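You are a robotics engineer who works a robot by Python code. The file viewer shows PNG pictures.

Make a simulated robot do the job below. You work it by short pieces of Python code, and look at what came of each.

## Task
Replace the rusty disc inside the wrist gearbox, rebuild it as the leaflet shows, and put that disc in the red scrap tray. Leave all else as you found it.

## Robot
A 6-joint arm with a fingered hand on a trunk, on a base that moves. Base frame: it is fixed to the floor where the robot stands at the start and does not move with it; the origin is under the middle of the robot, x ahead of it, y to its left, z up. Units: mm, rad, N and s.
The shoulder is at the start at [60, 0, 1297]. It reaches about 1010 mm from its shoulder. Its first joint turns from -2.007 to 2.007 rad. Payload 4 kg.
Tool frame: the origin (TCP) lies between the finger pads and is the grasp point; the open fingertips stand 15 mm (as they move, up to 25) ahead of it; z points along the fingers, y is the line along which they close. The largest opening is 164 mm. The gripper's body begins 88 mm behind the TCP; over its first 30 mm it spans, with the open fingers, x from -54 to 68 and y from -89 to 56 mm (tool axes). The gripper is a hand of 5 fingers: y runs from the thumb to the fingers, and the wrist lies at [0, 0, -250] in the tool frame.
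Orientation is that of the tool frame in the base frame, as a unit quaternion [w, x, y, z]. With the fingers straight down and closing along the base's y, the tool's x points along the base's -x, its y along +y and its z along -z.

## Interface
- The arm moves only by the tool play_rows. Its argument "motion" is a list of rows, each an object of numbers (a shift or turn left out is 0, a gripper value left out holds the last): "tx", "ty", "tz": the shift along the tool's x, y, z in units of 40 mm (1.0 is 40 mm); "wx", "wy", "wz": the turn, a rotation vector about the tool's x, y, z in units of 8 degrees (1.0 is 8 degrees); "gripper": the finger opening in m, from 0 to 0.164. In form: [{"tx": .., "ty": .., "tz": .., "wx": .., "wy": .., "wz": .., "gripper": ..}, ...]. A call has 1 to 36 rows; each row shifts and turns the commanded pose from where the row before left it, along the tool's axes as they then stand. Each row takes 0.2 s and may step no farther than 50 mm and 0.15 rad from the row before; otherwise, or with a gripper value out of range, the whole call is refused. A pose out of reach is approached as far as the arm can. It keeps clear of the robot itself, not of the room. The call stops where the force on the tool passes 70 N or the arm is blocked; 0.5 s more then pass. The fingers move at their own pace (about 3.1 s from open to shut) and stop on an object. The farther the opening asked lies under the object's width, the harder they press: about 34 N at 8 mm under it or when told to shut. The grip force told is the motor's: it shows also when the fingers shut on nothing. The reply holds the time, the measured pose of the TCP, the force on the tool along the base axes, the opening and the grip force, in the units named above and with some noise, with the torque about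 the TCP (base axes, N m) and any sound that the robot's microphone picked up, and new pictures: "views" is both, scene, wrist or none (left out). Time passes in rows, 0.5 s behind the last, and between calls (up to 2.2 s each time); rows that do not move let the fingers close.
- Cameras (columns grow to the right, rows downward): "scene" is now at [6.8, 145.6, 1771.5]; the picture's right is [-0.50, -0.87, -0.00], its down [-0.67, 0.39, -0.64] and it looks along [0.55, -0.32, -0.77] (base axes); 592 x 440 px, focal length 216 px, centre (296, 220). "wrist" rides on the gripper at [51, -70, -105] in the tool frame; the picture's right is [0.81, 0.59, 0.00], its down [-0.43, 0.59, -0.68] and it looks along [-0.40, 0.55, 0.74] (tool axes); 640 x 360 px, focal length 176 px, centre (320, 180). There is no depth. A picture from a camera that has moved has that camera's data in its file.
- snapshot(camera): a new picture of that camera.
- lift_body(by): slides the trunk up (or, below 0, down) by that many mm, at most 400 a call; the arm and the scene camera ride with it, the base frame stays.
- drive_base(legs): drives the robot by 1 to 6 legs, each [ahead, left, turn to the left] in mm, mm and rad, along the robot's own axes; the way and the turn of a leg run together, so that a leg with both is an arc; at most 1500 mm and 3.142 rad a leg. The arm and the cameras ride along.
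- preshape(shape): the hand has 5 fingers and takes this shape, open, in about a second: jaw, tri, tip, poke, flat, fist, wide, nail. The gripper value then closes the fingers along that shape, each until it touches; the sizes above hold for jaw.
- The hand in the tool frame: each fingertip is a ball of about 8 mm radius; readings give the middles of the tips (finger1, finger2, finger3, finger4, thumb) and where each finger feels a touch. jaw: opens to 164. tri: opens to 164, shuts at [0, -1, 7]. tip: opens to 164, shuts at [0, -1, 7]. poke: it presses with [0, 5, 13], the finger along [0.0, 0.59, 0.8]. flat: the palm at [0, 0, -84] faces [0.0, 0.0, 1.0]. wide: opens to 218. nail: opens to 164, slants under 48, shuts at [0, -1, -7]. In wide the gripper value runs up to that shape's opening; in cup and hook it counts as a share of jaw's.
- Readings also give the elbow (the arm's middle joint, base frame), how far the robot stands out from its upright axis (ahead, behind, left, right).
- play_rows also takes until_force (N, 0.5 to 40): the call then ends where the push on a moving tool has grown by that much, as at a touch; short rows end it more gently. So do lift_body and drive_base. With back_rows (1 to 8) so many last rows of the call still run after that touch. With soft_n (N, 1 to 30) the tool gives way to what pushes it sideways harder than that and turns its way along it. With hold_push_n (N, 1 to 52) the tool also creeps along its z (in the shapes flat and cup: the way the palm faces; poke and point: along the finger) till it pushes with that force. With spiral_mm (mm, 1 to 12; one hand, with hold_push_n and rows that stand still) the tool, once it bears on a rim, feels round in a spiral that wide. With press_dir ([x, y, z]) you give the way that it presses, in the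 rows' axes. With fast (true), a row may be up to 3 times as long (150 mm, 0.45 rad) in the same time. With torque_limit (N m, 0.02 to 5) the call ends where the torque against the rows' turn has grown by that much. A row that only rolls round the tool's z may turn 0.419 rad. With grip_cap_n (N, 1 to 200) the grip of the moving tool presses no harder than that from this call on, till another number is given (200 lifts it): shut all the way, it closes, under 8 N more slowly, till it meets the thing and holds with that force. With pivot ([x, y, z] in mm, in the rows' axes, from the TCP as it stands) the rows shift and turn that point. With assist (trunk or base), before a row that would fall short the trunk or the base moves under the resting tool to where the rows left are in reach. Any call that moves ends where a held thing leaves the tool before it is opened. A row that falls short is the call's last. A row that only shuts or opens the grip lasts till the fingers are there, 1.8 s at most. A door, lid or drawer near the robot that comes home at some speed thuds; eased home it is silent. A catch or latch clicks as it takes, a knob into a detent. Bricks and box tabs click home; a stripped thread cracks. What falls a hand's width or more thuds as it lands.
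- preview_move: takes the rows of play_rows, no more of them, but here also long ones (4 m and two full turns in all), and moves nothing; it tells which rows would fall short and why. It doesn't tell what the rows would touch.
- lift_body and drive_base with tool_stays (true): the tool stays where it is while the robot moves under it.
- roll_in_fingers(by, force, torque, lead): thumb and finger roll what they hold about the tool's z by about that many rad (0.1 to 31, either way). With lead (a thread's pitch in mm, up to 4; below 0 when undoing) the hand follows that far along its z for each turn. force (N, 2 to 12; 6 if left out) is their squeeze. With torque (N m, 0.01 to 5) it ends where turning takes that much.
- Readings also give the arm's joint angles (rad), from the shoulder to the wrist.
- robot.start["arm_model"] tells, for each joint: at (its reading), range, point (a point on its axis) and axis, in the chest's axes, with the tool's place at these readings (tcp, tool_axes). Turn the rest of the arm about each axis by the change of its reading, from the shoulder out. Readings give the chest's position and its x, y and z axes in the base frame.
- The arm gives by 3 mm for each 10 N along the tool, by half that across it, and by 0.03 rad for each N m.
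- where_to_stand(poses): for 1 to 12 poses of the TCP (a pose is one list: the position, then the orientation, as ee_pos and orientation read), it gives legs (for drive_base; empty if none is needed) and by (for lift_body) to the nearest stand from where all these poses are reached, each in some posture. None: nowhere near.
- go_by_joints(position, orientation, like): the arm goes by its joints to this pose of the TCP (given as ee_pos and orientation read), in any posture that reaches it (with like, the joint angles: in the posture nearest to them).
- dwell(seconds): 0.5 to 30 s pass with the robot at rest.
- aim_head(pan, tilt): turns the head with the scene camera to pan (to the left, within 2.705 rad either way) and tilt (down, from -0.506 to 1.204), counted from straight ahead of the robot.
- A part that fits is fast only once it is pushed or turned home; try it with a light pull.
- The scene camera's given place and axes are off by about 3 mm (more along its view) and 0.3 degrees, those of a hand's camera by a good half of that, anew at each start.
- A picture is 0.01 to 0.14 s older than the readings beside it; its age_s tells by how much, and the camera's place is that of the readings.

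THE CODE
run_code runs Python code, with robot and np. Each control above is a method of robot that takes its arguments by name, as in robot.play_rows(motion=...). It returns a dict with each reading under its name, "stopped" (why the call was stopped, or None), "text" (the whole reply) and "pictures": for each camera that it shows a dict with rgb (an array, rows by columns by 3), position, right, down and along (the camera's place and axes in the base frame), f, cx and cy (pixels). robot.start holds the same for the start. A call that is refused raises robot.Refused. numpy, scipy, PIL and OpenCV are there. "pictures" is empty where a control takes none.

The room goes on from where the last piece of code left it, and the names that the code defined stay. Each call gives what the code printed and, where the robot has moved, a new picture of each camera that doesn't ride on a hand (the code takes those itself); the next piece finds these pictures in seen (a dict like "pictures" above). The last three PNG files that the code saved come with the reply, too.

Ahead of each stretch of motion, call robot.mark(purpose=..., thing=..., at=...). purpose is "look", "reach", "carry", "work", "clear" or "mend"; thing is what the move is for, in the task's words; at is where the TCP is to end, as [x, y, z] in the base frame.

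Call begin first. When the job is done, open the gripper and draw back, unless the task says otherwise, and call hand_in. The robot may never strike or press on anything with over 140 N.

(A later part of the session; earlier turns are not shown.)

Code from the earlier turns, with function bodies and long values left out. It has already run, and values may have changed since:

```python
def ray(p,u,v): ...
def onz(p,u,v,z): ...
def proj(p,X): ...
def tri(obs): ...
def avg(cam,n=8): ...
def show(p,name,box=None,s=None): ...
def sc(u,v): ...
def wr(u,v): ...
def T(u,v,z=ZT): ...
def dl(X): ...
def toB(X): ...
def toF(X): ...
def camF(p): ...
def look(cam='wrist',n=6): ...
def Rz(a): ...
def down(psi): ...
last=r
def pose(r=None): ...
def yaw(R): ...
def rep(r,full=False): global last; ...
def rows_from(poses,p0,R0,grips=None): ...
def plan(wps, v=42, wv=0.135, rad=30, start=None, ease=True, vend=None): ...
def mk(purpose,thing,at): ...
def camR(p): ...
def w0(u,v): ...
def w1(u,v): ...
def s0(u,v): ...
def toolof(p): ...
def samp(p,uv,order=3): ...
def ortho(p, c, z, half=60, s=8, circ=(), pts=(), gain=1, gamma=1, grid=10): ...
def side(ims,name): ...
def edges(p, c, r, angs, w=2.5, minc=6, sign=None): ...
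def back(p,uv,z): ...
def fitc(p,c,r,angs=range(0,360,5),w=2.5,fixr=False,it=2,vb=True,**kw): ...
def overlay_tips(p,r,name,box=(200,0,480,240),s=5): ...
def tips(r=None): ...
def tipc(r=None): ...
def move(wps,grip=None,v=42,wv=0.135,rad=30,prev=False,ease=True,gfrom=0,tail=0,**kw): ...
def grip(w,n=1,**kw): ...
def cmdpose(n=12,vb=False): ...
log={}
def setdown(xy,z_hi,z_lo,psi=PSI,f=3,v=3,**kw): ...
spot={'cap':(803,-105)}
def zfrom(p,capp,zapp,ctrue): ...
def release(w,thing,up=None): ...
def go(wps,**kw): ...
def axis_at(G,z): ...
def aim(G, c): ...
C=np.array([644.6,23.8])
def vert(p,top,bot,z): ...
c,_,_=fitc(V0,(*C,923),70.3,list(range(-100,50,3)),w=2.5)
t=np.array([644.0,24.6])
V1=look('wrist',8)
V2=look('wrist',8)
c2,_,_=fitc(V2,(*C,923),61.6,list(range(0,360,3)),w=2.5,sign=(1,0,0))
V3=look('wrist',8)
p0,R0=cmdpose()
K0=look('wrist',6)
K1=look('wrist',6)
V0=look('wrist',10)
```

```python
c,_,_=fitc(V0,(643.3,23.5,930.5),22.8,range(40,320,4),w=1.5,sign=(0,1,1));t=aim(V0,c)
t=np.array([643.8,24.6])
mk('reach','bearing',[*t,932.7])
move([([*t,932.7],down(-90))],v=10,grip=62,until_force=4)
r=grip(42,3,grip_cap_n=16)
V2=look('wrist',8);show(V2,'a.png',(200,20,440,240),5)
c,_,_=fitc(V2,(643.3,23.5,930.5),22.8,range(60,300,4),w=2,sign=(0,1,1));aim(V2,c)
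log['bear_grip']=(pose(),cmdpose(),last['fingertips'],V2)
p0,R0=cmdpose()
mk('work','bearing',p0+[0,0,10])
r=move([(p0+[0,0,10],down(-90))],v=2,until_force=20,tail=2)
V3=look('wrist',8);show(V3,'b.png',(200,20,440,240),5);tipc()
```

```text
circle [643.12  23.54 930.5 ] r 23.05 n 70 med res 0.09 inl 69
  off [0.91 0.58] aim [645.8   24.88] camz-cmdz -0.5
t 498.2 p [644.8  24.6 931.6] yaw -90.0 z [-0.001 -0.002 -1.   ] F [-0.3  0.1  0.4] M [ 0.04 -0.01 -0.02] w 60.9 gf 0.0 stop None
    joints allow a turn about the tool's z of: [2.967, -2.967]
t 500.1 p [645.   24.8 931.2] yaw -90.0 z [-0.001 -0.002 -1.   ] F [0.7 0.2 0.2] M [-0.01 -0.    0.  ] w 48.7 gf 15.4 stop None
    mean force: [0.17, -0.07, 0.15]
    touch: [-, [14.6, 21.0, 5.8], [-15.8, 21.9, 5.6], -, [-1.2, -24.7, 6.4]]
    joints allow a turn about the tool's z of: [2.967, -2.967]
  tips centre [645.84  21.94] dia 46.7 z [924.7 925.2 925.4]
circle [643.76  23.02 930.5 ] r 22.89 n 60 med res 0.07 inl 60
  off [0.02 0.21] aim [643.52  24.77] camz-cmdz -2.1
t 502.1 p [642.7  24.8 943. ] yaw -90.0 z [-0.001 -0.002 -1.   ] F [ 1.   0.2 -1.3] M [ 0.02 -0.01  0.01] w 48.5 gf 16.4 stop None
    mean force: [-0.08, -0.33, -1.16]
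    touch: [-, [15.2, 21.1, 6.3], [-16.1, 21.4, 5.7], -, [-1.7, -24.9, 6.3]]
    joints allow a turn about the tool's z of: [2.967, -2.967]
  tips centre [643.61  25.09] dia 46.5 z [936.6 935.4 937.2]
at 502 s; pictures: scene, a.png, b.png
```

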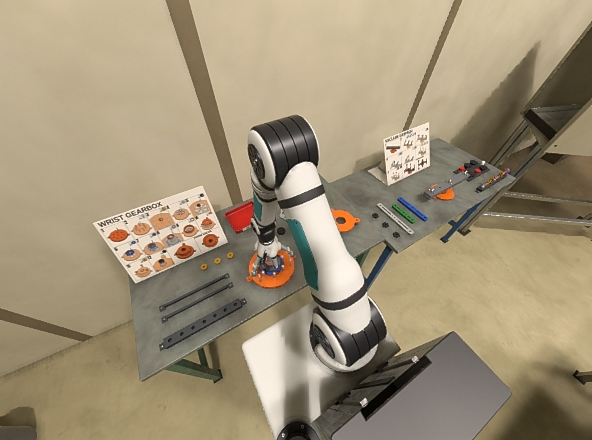

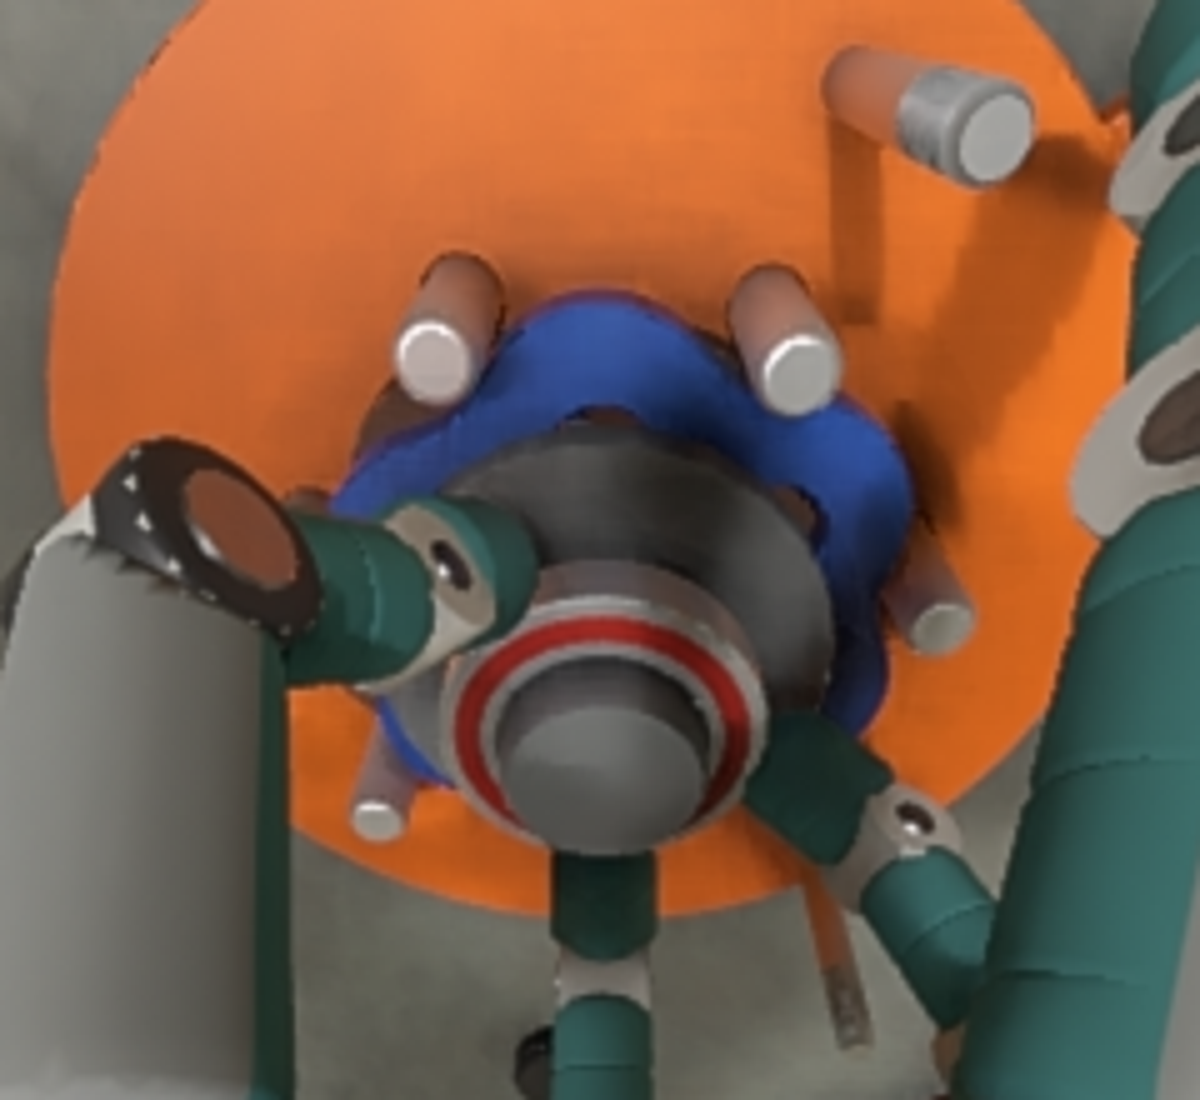

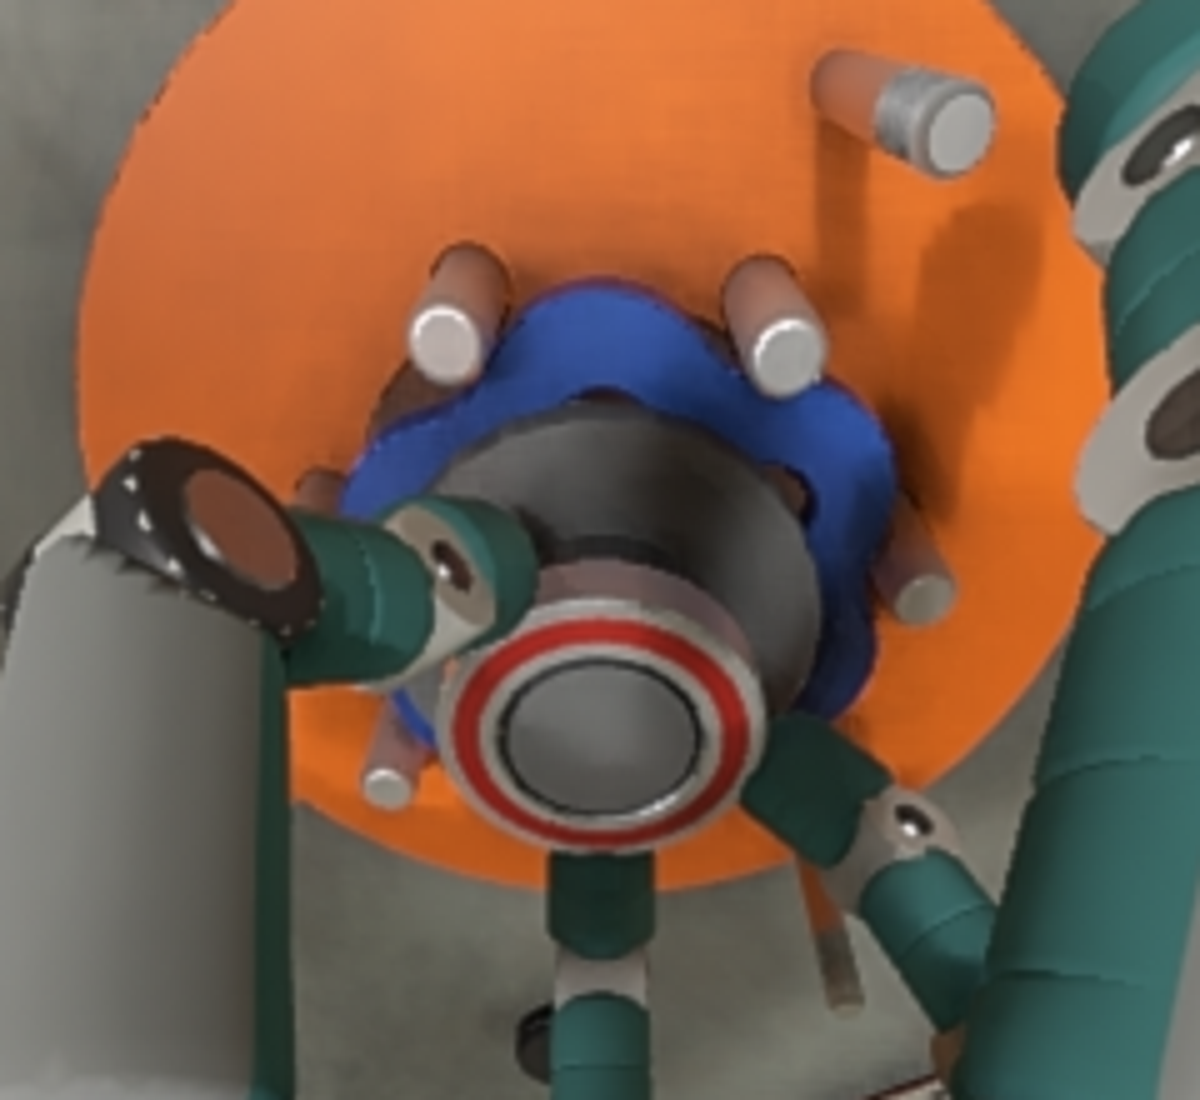

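```python
spot['bear']=(750,-170)
mk('carry','bearing',[*spot['bear'],875])
p0,R0=cmdpose()
move([([*p0[:2],957],None)],v=6,until_force=8)
V4=look('wrist',6);log['bear_up']=(pose(),V4)
move([([*p0[:2],982],None),([*spot['bear'],975],None),([*spot['bear'],887],down(-90))],v=34,rad=25)
r=setdown(spot['bear'],887,868,psi=-90,v=2.5,f=3)
tipc();log['bear_set']=(pose(),cmdpose(vb=True),last['fingertips'])
K1=look('wrist',6);show(K1,'b.png',s=2)
```

```text
t 503.3 p [644.2  24.2 956.2] yaw -90.0 z [-0.001 -0.002 -1.   ] F [-0.6 -0.6 -1.7] M [ 0.02 -0.03 -0.01] w 48.1 gf 16.0 stop None
    touch: [-, [14.7, 21.1, 6.1], [-16.1, 20.9, 5.7], -, [-2.0, -24.8, 5.9]]
    joints allow a turn about the tool's z of: [2.967, -2.967]
t 506.8 p [ 750.3 -170.4  888. ] yaw -90.0 z [-0.001 -0.002 -1.   ] F [ 0.3 -0.4 -0.5] M [-0.02  0.01 -0.02] w 48.1 gf 15.9 stop None
    touch: [-, [15.0, 21.2, 6.4], [-15.3, 21.2, 6.1], -, [-0.7, -25.1, 5.6]]
    joints allow a turn about the tool's z of: [3.316, -2.618]
t 508.8 p [ 750.  -170.6  874.4] yaw -90.0 z [-0.001 -0.002 -1.   ] F [ 0.5 -0.5  0. ] M [ 0.   -0.01 -0.01] w 48.2 gf 15.8 stop stopped in row 7: the force on the tool changed by as much as was asked; the commanded pose now lies on the row's line, as far along as the tool got
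    touch: [-, [15.3, 19.6, 5.8], [-15.4, 21.3, 6.3], -, [-0.8, -26.4, 6.7]]
    joints allow a turn about the tool's z of: [3.316, -2.618]
    stopped in row 7: the force on the tool changed by as much as was asked; the commanded pose now lies on the row's line, as far along as the tool got
  tips centre [ 749.68 -171.17] dia 46.5 z [868.2 868.7 868.2]
  cmd [ 750.16 -170.24  875.2 ] yaw -90.0 [ 3.0e-04 -1.4e-03 -1.0e+00] meas-cmd [-0.1 -0.4 -0.8]
at 509 s; pictures: scene, b.png
```

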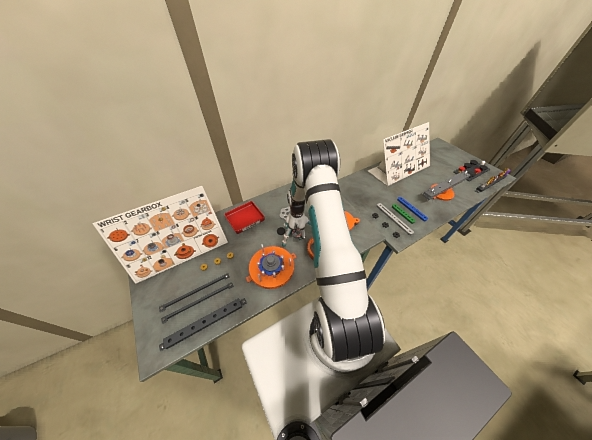

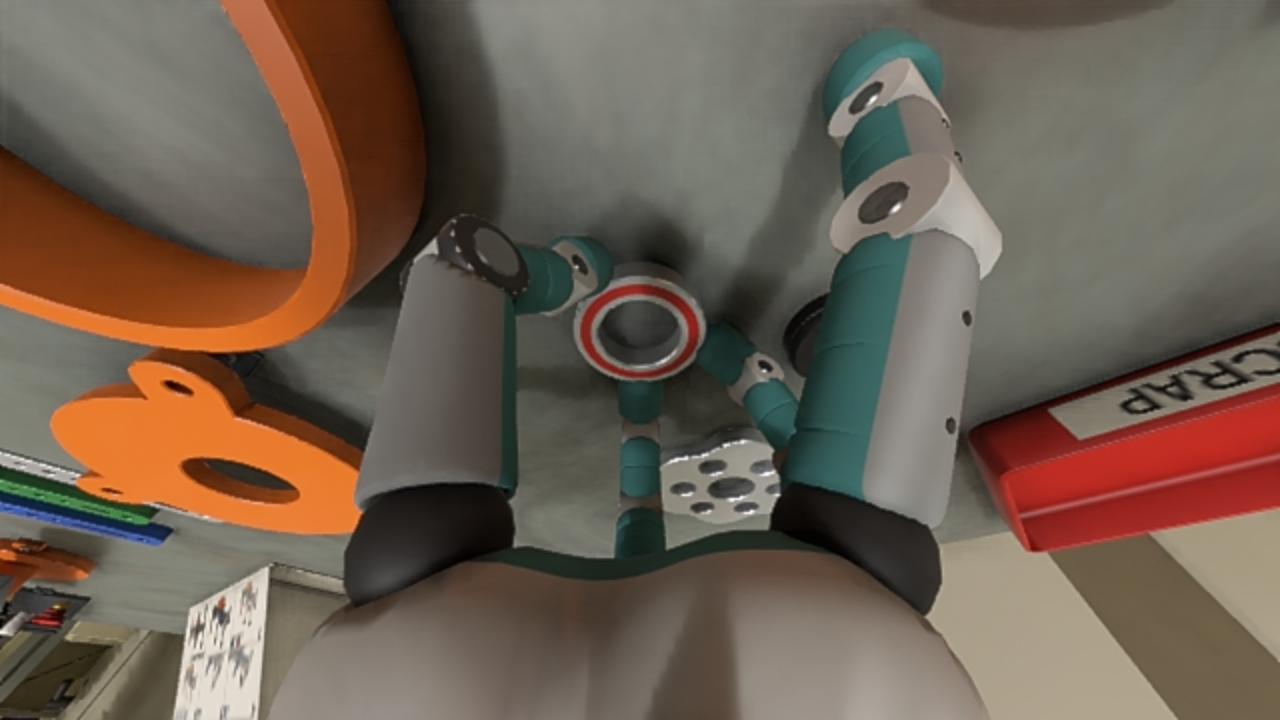

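```python
release(62,'bearing')
log['bear_rel']=look('wrist',6)
mk('reach','output hub',[*C,962])
go([([*spot['bear'],980],None),([*C,988],down(-90)),([*C,962],down(-90))],v=34,rad=45,grip=50,gfrom=4)
V0=look('wrist',10);show(V0,'a.png',(225,20,425,210),6);log['inside3']=V0
side([ortho(V0,C,941,35,10,gamma=.7),ortho(V0,C,906,60,6,gamma=.7)],'c.png')
c,_,_=fitc(V0,(643.3,23.5,941.5),15,range(0,360,4),w=2);t=aim(V0,c)
```

```text
t 510.5 p [ 750.1 -171.1  874.7] yaw -90.0 z [-0.001 -0.002 -1.   ] F [ 1.1 -0.9  0.9] M [ 0.04 -0.02 -0.03] w 62.8 gf 0.0 stop None
    mean force: [0.0, 0.06, 0.72]
    touch: [[115.9, -41.6, -5.3], [22.6, 31.8, 16.4], -, -, -]
    joints allow a turn about the tool's z of: [3.316, -2.618]
  tips centre [ 750.21 -170.35] dia 62.6 z [868.5 868.5 867.6]
t 514.2 p [644.8  23.2 961.9] yaw -90.0 z [-0.001 -0.002 -1.   ] F [0.9 0.  0.4] M [-0.    0.01 -0.02] w 50.0 gf 0.0 stop None
    joints allow a turn about the tool's z of: [2.967, -2.967]
circle [643.79  23.04 941.5 ] r 14.56 n 90 med res 0.09 inl 86
  off [-1.73  1.  ] aim [642.07  25.29] camz-cmdz -0.4
at 514 s; pictures: scene, a.png, c.png
```

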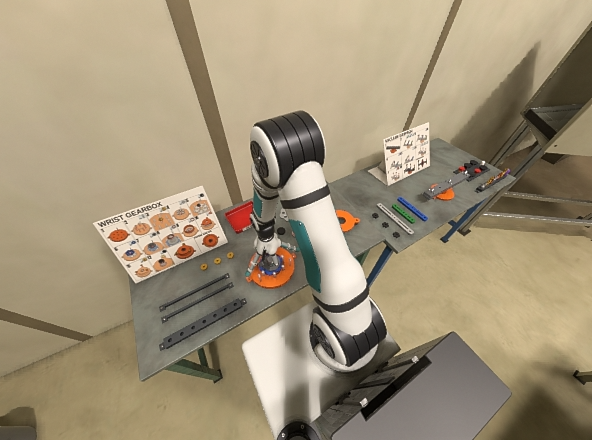

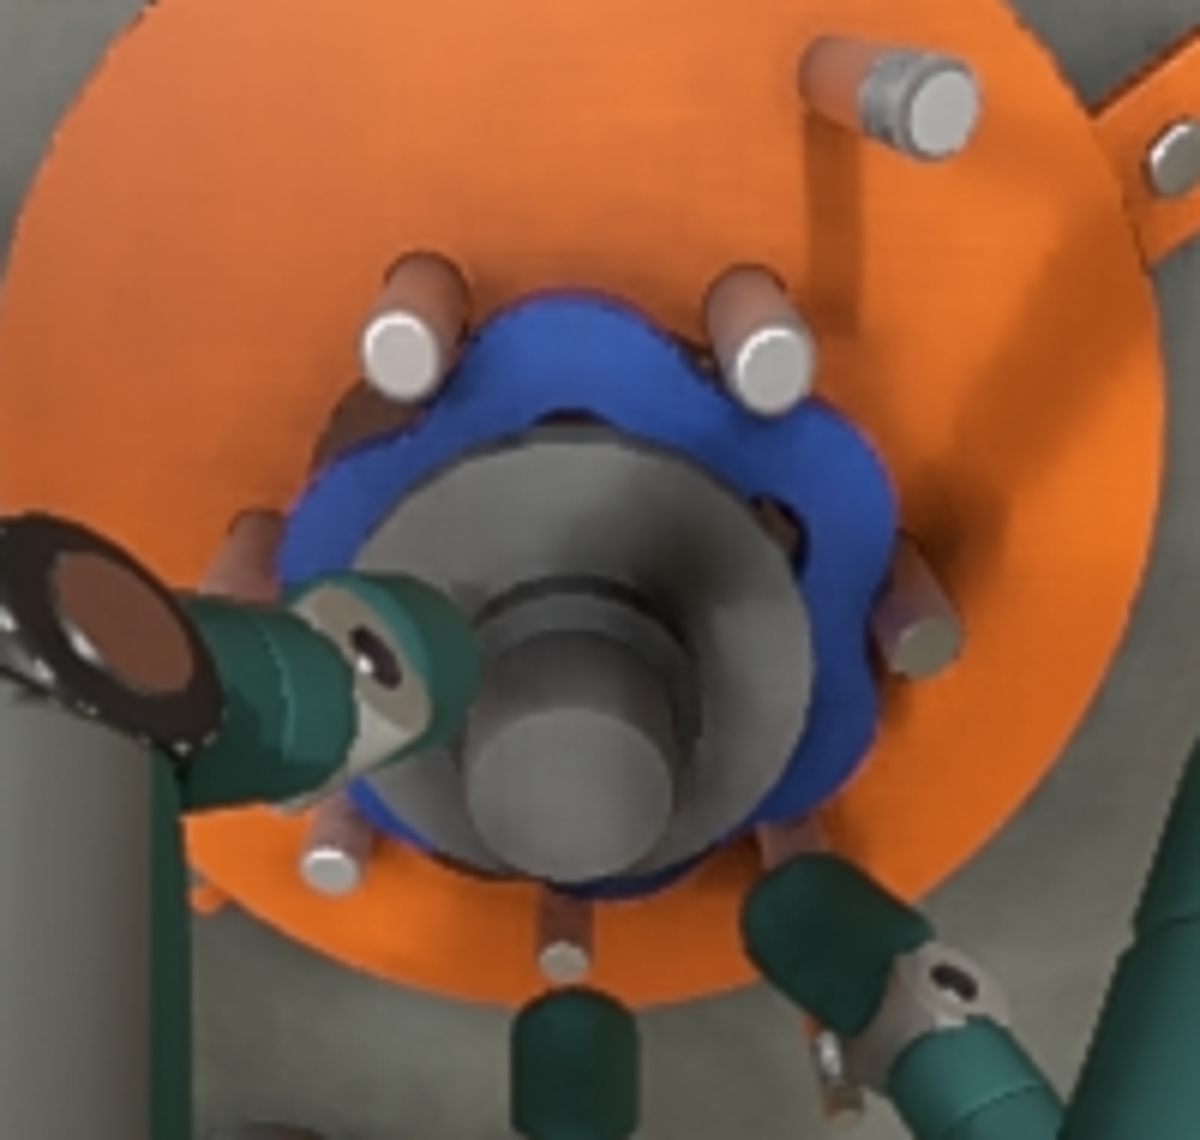

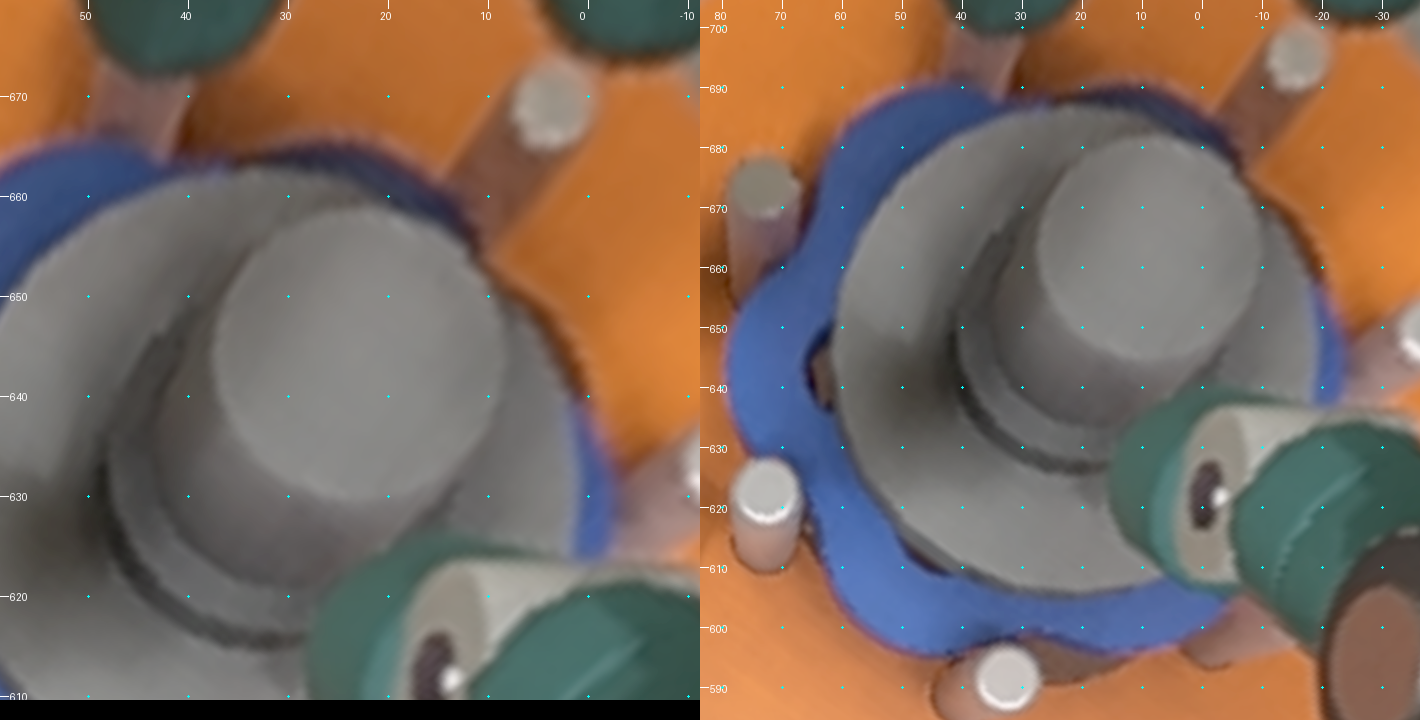

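```python
t=np.array([643.4,24.8])
mk('reach','output hub',[*t,938])
move([([*t,938],down(-90))],v=10,grip=40,until_force=4)
r=grip(20,3,grip_cap_n=16)
V2=look('wrist',8);show(V2,'a.png',(200,20,440,240),5)
c,_,_=fitc(V2,(643.3,23.5,941),14.6,range(0,360,4),w=2);aim(V2,c)
log['hub_grip']=(pose(),cmdpose(),last['fingertips'],V2)
p0,R0=cmdpose()
mk('work','output hub',p0+[0,0,32])
r=move([(p0+[0,0,32],down(-90))],v=4,until_force=14,tail=2)
V3=look('wrist',8);show(V3,'b.png',(200,20,440,240),5);tipc();log['hub_up']=(pose(),V3)
S=look('scene',10);show(S,'c.png',(230,225,320,300),12)
```

```text
t 515.6 p [644.   23.6 939.5] yaw -90.0 z [-0.001 -0.002 -1.   ] F [-0.  -0.2  0. ] M [-0.01 -0.    0.04] w 39.7 gf 0.1 stop None
    joints allow a turn about the tool's z of: [2.967, -2.967]
t 518.0 p [643.6  23.3 939.3] yaw -90.0 z [-0.001 -0.002 -1.   ] F [ 2.5  0.5 -0.6] M [ 0.03 -0.01  0.01] w 27.8 gf 11.7 stop None
    mean force: [0.82, -0.56, -0.01]
    touch: [-, [8.9, 13.4, 5.6], [-9.3, 13.1, 7.5], -, [-1.2, -15.6, 4.9]]
    joints allow a turn about the tool's z of: [2.967, -2.967]
  tips centre [643.73  23.56] dia 27.0 z [933.1 932.4 933.3]
circle [642.23  23.96 941.  ] r 14.44 n 90 med res 0.12 inl 81
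  off [-1.81  1.24] aim [641.85  25.85] camz-cmdz -1.0
t 520.5 p [643.3  24.8 971. ] yaw -90.0 z [-0.001 -0.002 -1.   ] F [-0.3 -0.1 -6. ] M [ 0.01 -0.04 -0.01] w 27.1 gf 16.1 stop None
    mean force: [-0.43, -0.08, -5.49]
    touch: [-, [8.8, 12.8, 5.7], [-8.9, 13.7, 7.1], -, [-1.0, -15.9, 5.5]]
    joints allow a turn about the tool's z of: [2.967, -2.967]
  tips centre [643.46  25.06] dia 27.0 z [964.8 964.1 965. ]
at 521 s; pictures: scene, a.png, b.png, c.png
```

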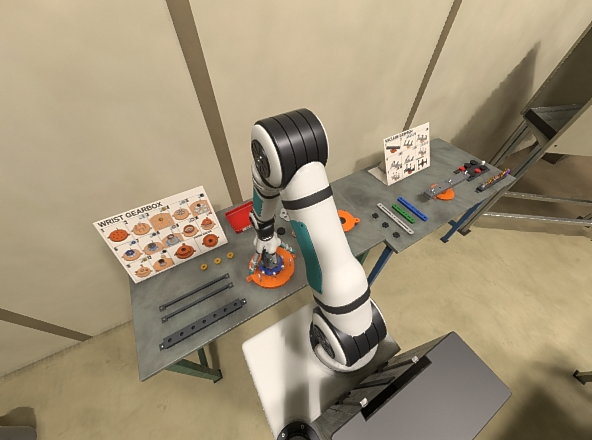

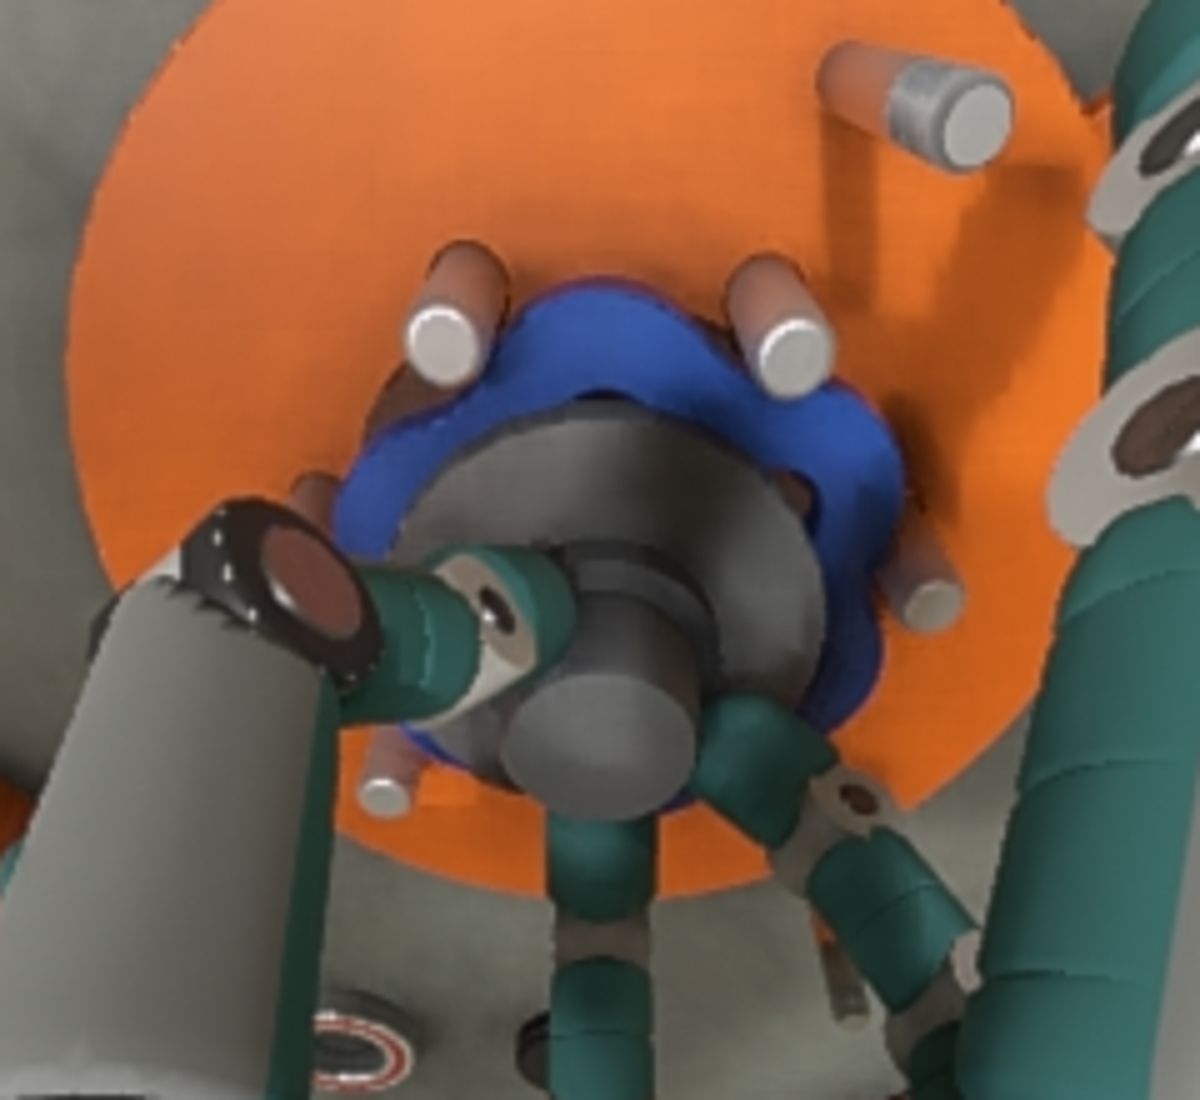

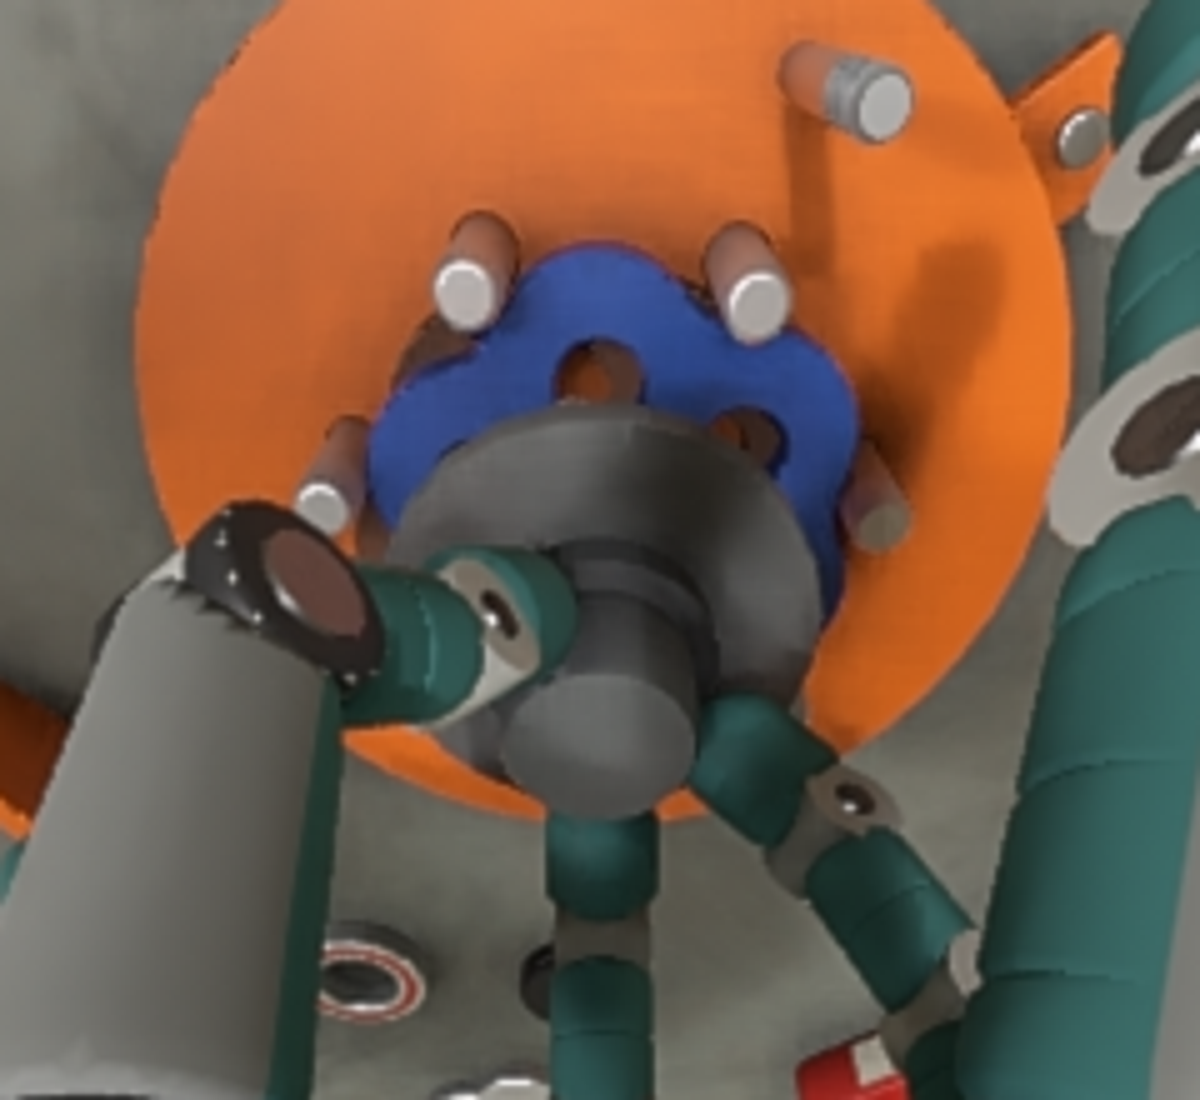

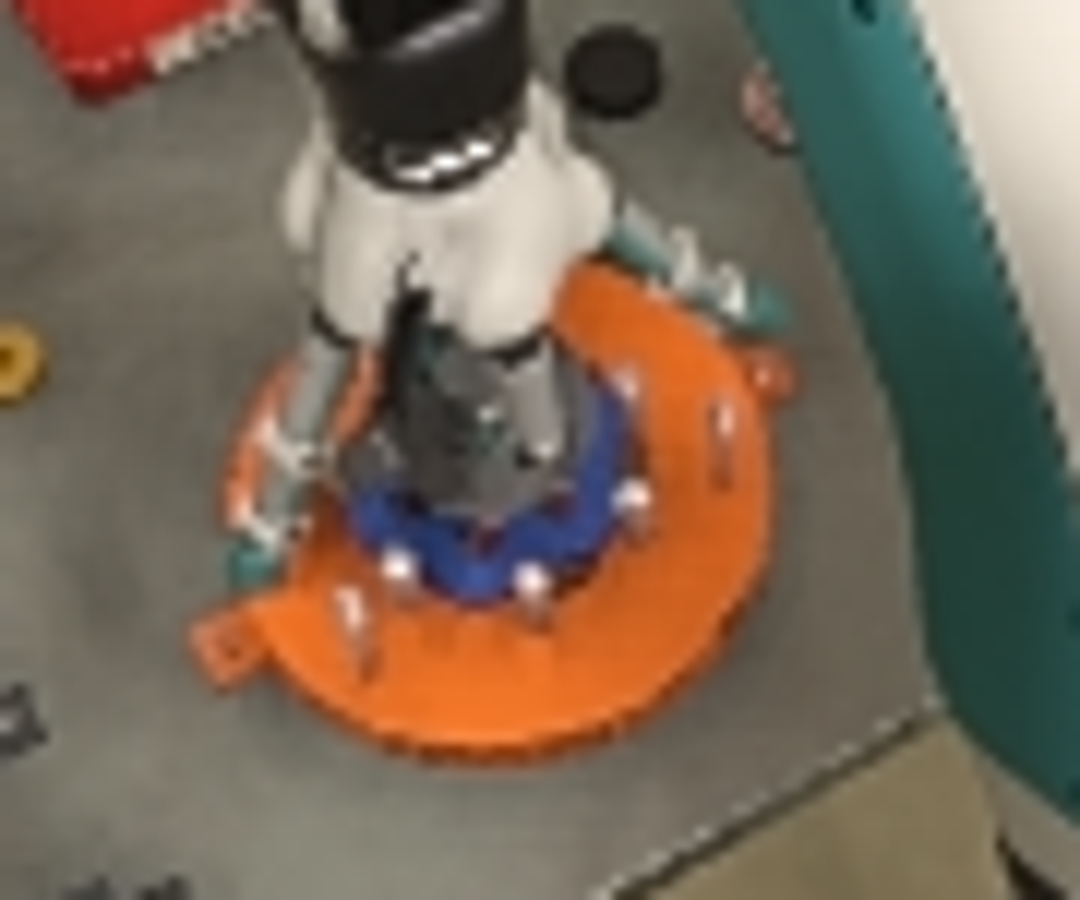

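```python
spot['hub']=(808,40)
mk('carry','output hub',[*spot['hub'],916])
p0,R0=cmdpose()
move([([*p0[:2],1018],None),([*spot['hub'],1018],None),([*spot['hub'],930],down(-90))],v=32,rad=25)
r=setdown(spot['hub'],930,900,psi=-90,v=2.5,f=7)
tipc();log['hub_set']=(pose(),cmdpose(vb=True),last['fingertips'])
K1=look('wrist',6);show(K1,'b.png',s=2);log['hub_setpic']=K1
```

```text
t 523.4 p [807.1  39.8 930.3] yaw -90.0 z [-0.001 -0.002 -1.   ] F [ 0.1  0.7 -5.1] M [-0.03 -0.   -0.02] w 27.1 gf 16.0 stop None
    touch: [-, [8.3, 13.0, 5.9], [-9.3, 13.2, 6.7], -, [-0.7, -15.7, 5.5]]
    joints allow a turn about the tool's z of: [2.967, -2.967]
t 525.6 p [808.7  39.7 914.8] yaw -90.0 z [-0.001 -0.002 -1.   ] F [-0.7  0.8 -3.5] M [-0.   -0.05 -0.03] w 26.6 gf 16.1 stop stopped in row 9: the force on the tool changed by as much as was asked; the commanded pose now lies on the row's line, as far along as the tool got
    touch: [-, [7.6, 12.9, 6.2], [-9.0, 13.6, 7.2], -, [-0.8, -16.5, 6.0]]
    joints allow a turn about the tool's z of: [2.967, -2.967]
    stopped in row 9: the force on the tool changed by as much as was asked; the commanded pose now lies on the row's line, as far along as the tool got
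  tips centre [808.73  39.49] dia 26.7 z [909.1 907.9 908.8]
  cmd [808.21  40.13 915.4 ] yaw -90.0 [-3.e-04 -4.e-04 -1.e+00] meas-cmd [ 0.5 -0.4 -0.6]
at 526 s; pictures: scene, b.png
```

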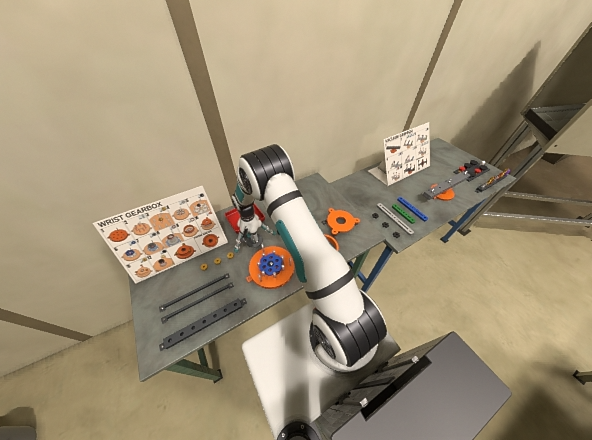

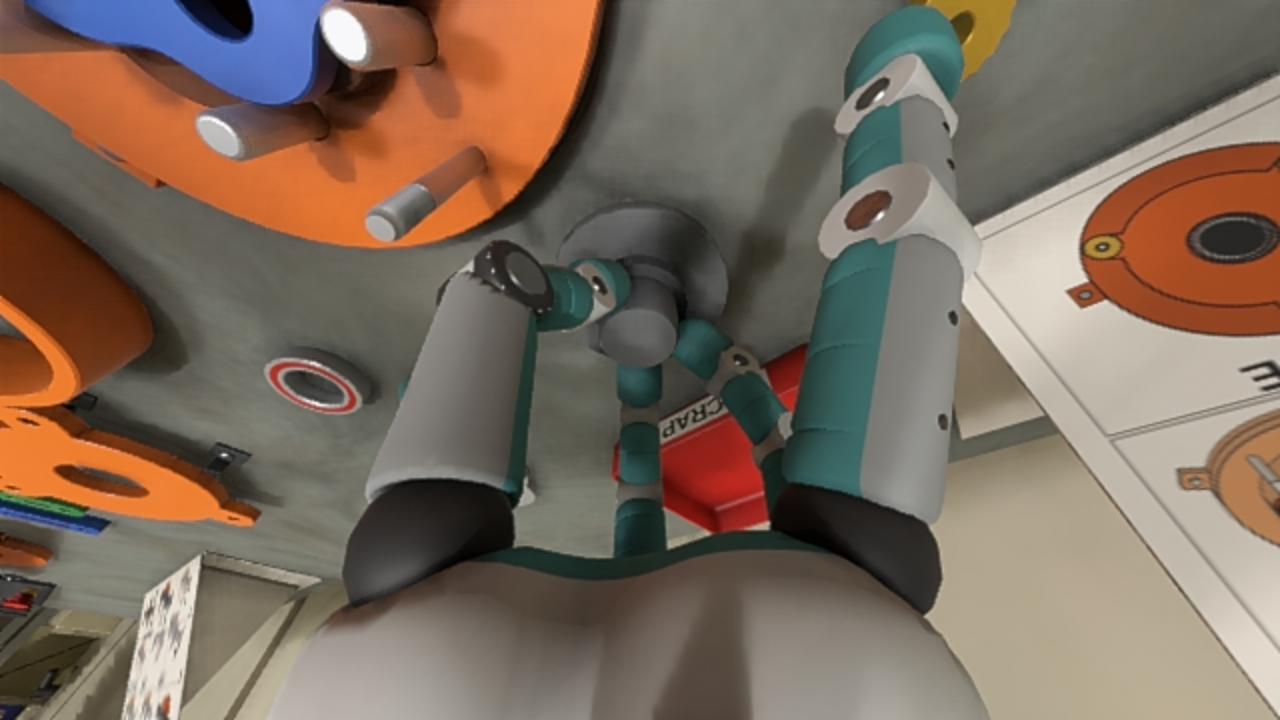

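```python
release(40,'output hub')
log['hub_rel']=look('wrist',6)
mk('reach','blue disc',[*C,965])
go([([*spot['hub'],980],None),([*C,985],down(-90)),([*C,962],down(-90))],v=28,rad=35,grip=135,gfrom=2)
V0=look('wrist',12);show(V0,'a.png',(225,20,425,210),6);log['inside4']=V0
side([ortho(V0,C,903,68,8,gamma=.7)],'c.png')
side([ortho(V0,C,903,22,24,gamma=.5,grid=5)],'b.png')
```

```text
t 527.3 p [808.5  40.4 914.1] yaw -90.0 z [-0.001 -0.002 -1.   ] F [-0.  -0.2  0. ] M [0. 0. 0.] w 40.1 gf 0.1 stop None
    mean force: [0.18, 0.2, 0.09]
    joints allow a turn about the tool's z of: [2.967, -2.967]
  tips centre [808.67  41.38] dia 39.4 z [906.8 907.2 908.3]
t 529.9 p [644.1  25.2 963.7] yaw -90.0 z [-0.002 -0.003 -1.   ] F [ 0.5 -0.4 -0.4] M [0.03 0.01 0.  ] w 134.4 gf 0.1 stop None
    joints allow a turn about the tool's z of: [2.967, -2.967]
at 530 s; pictures: scene, a.png, c.png, b.png
```

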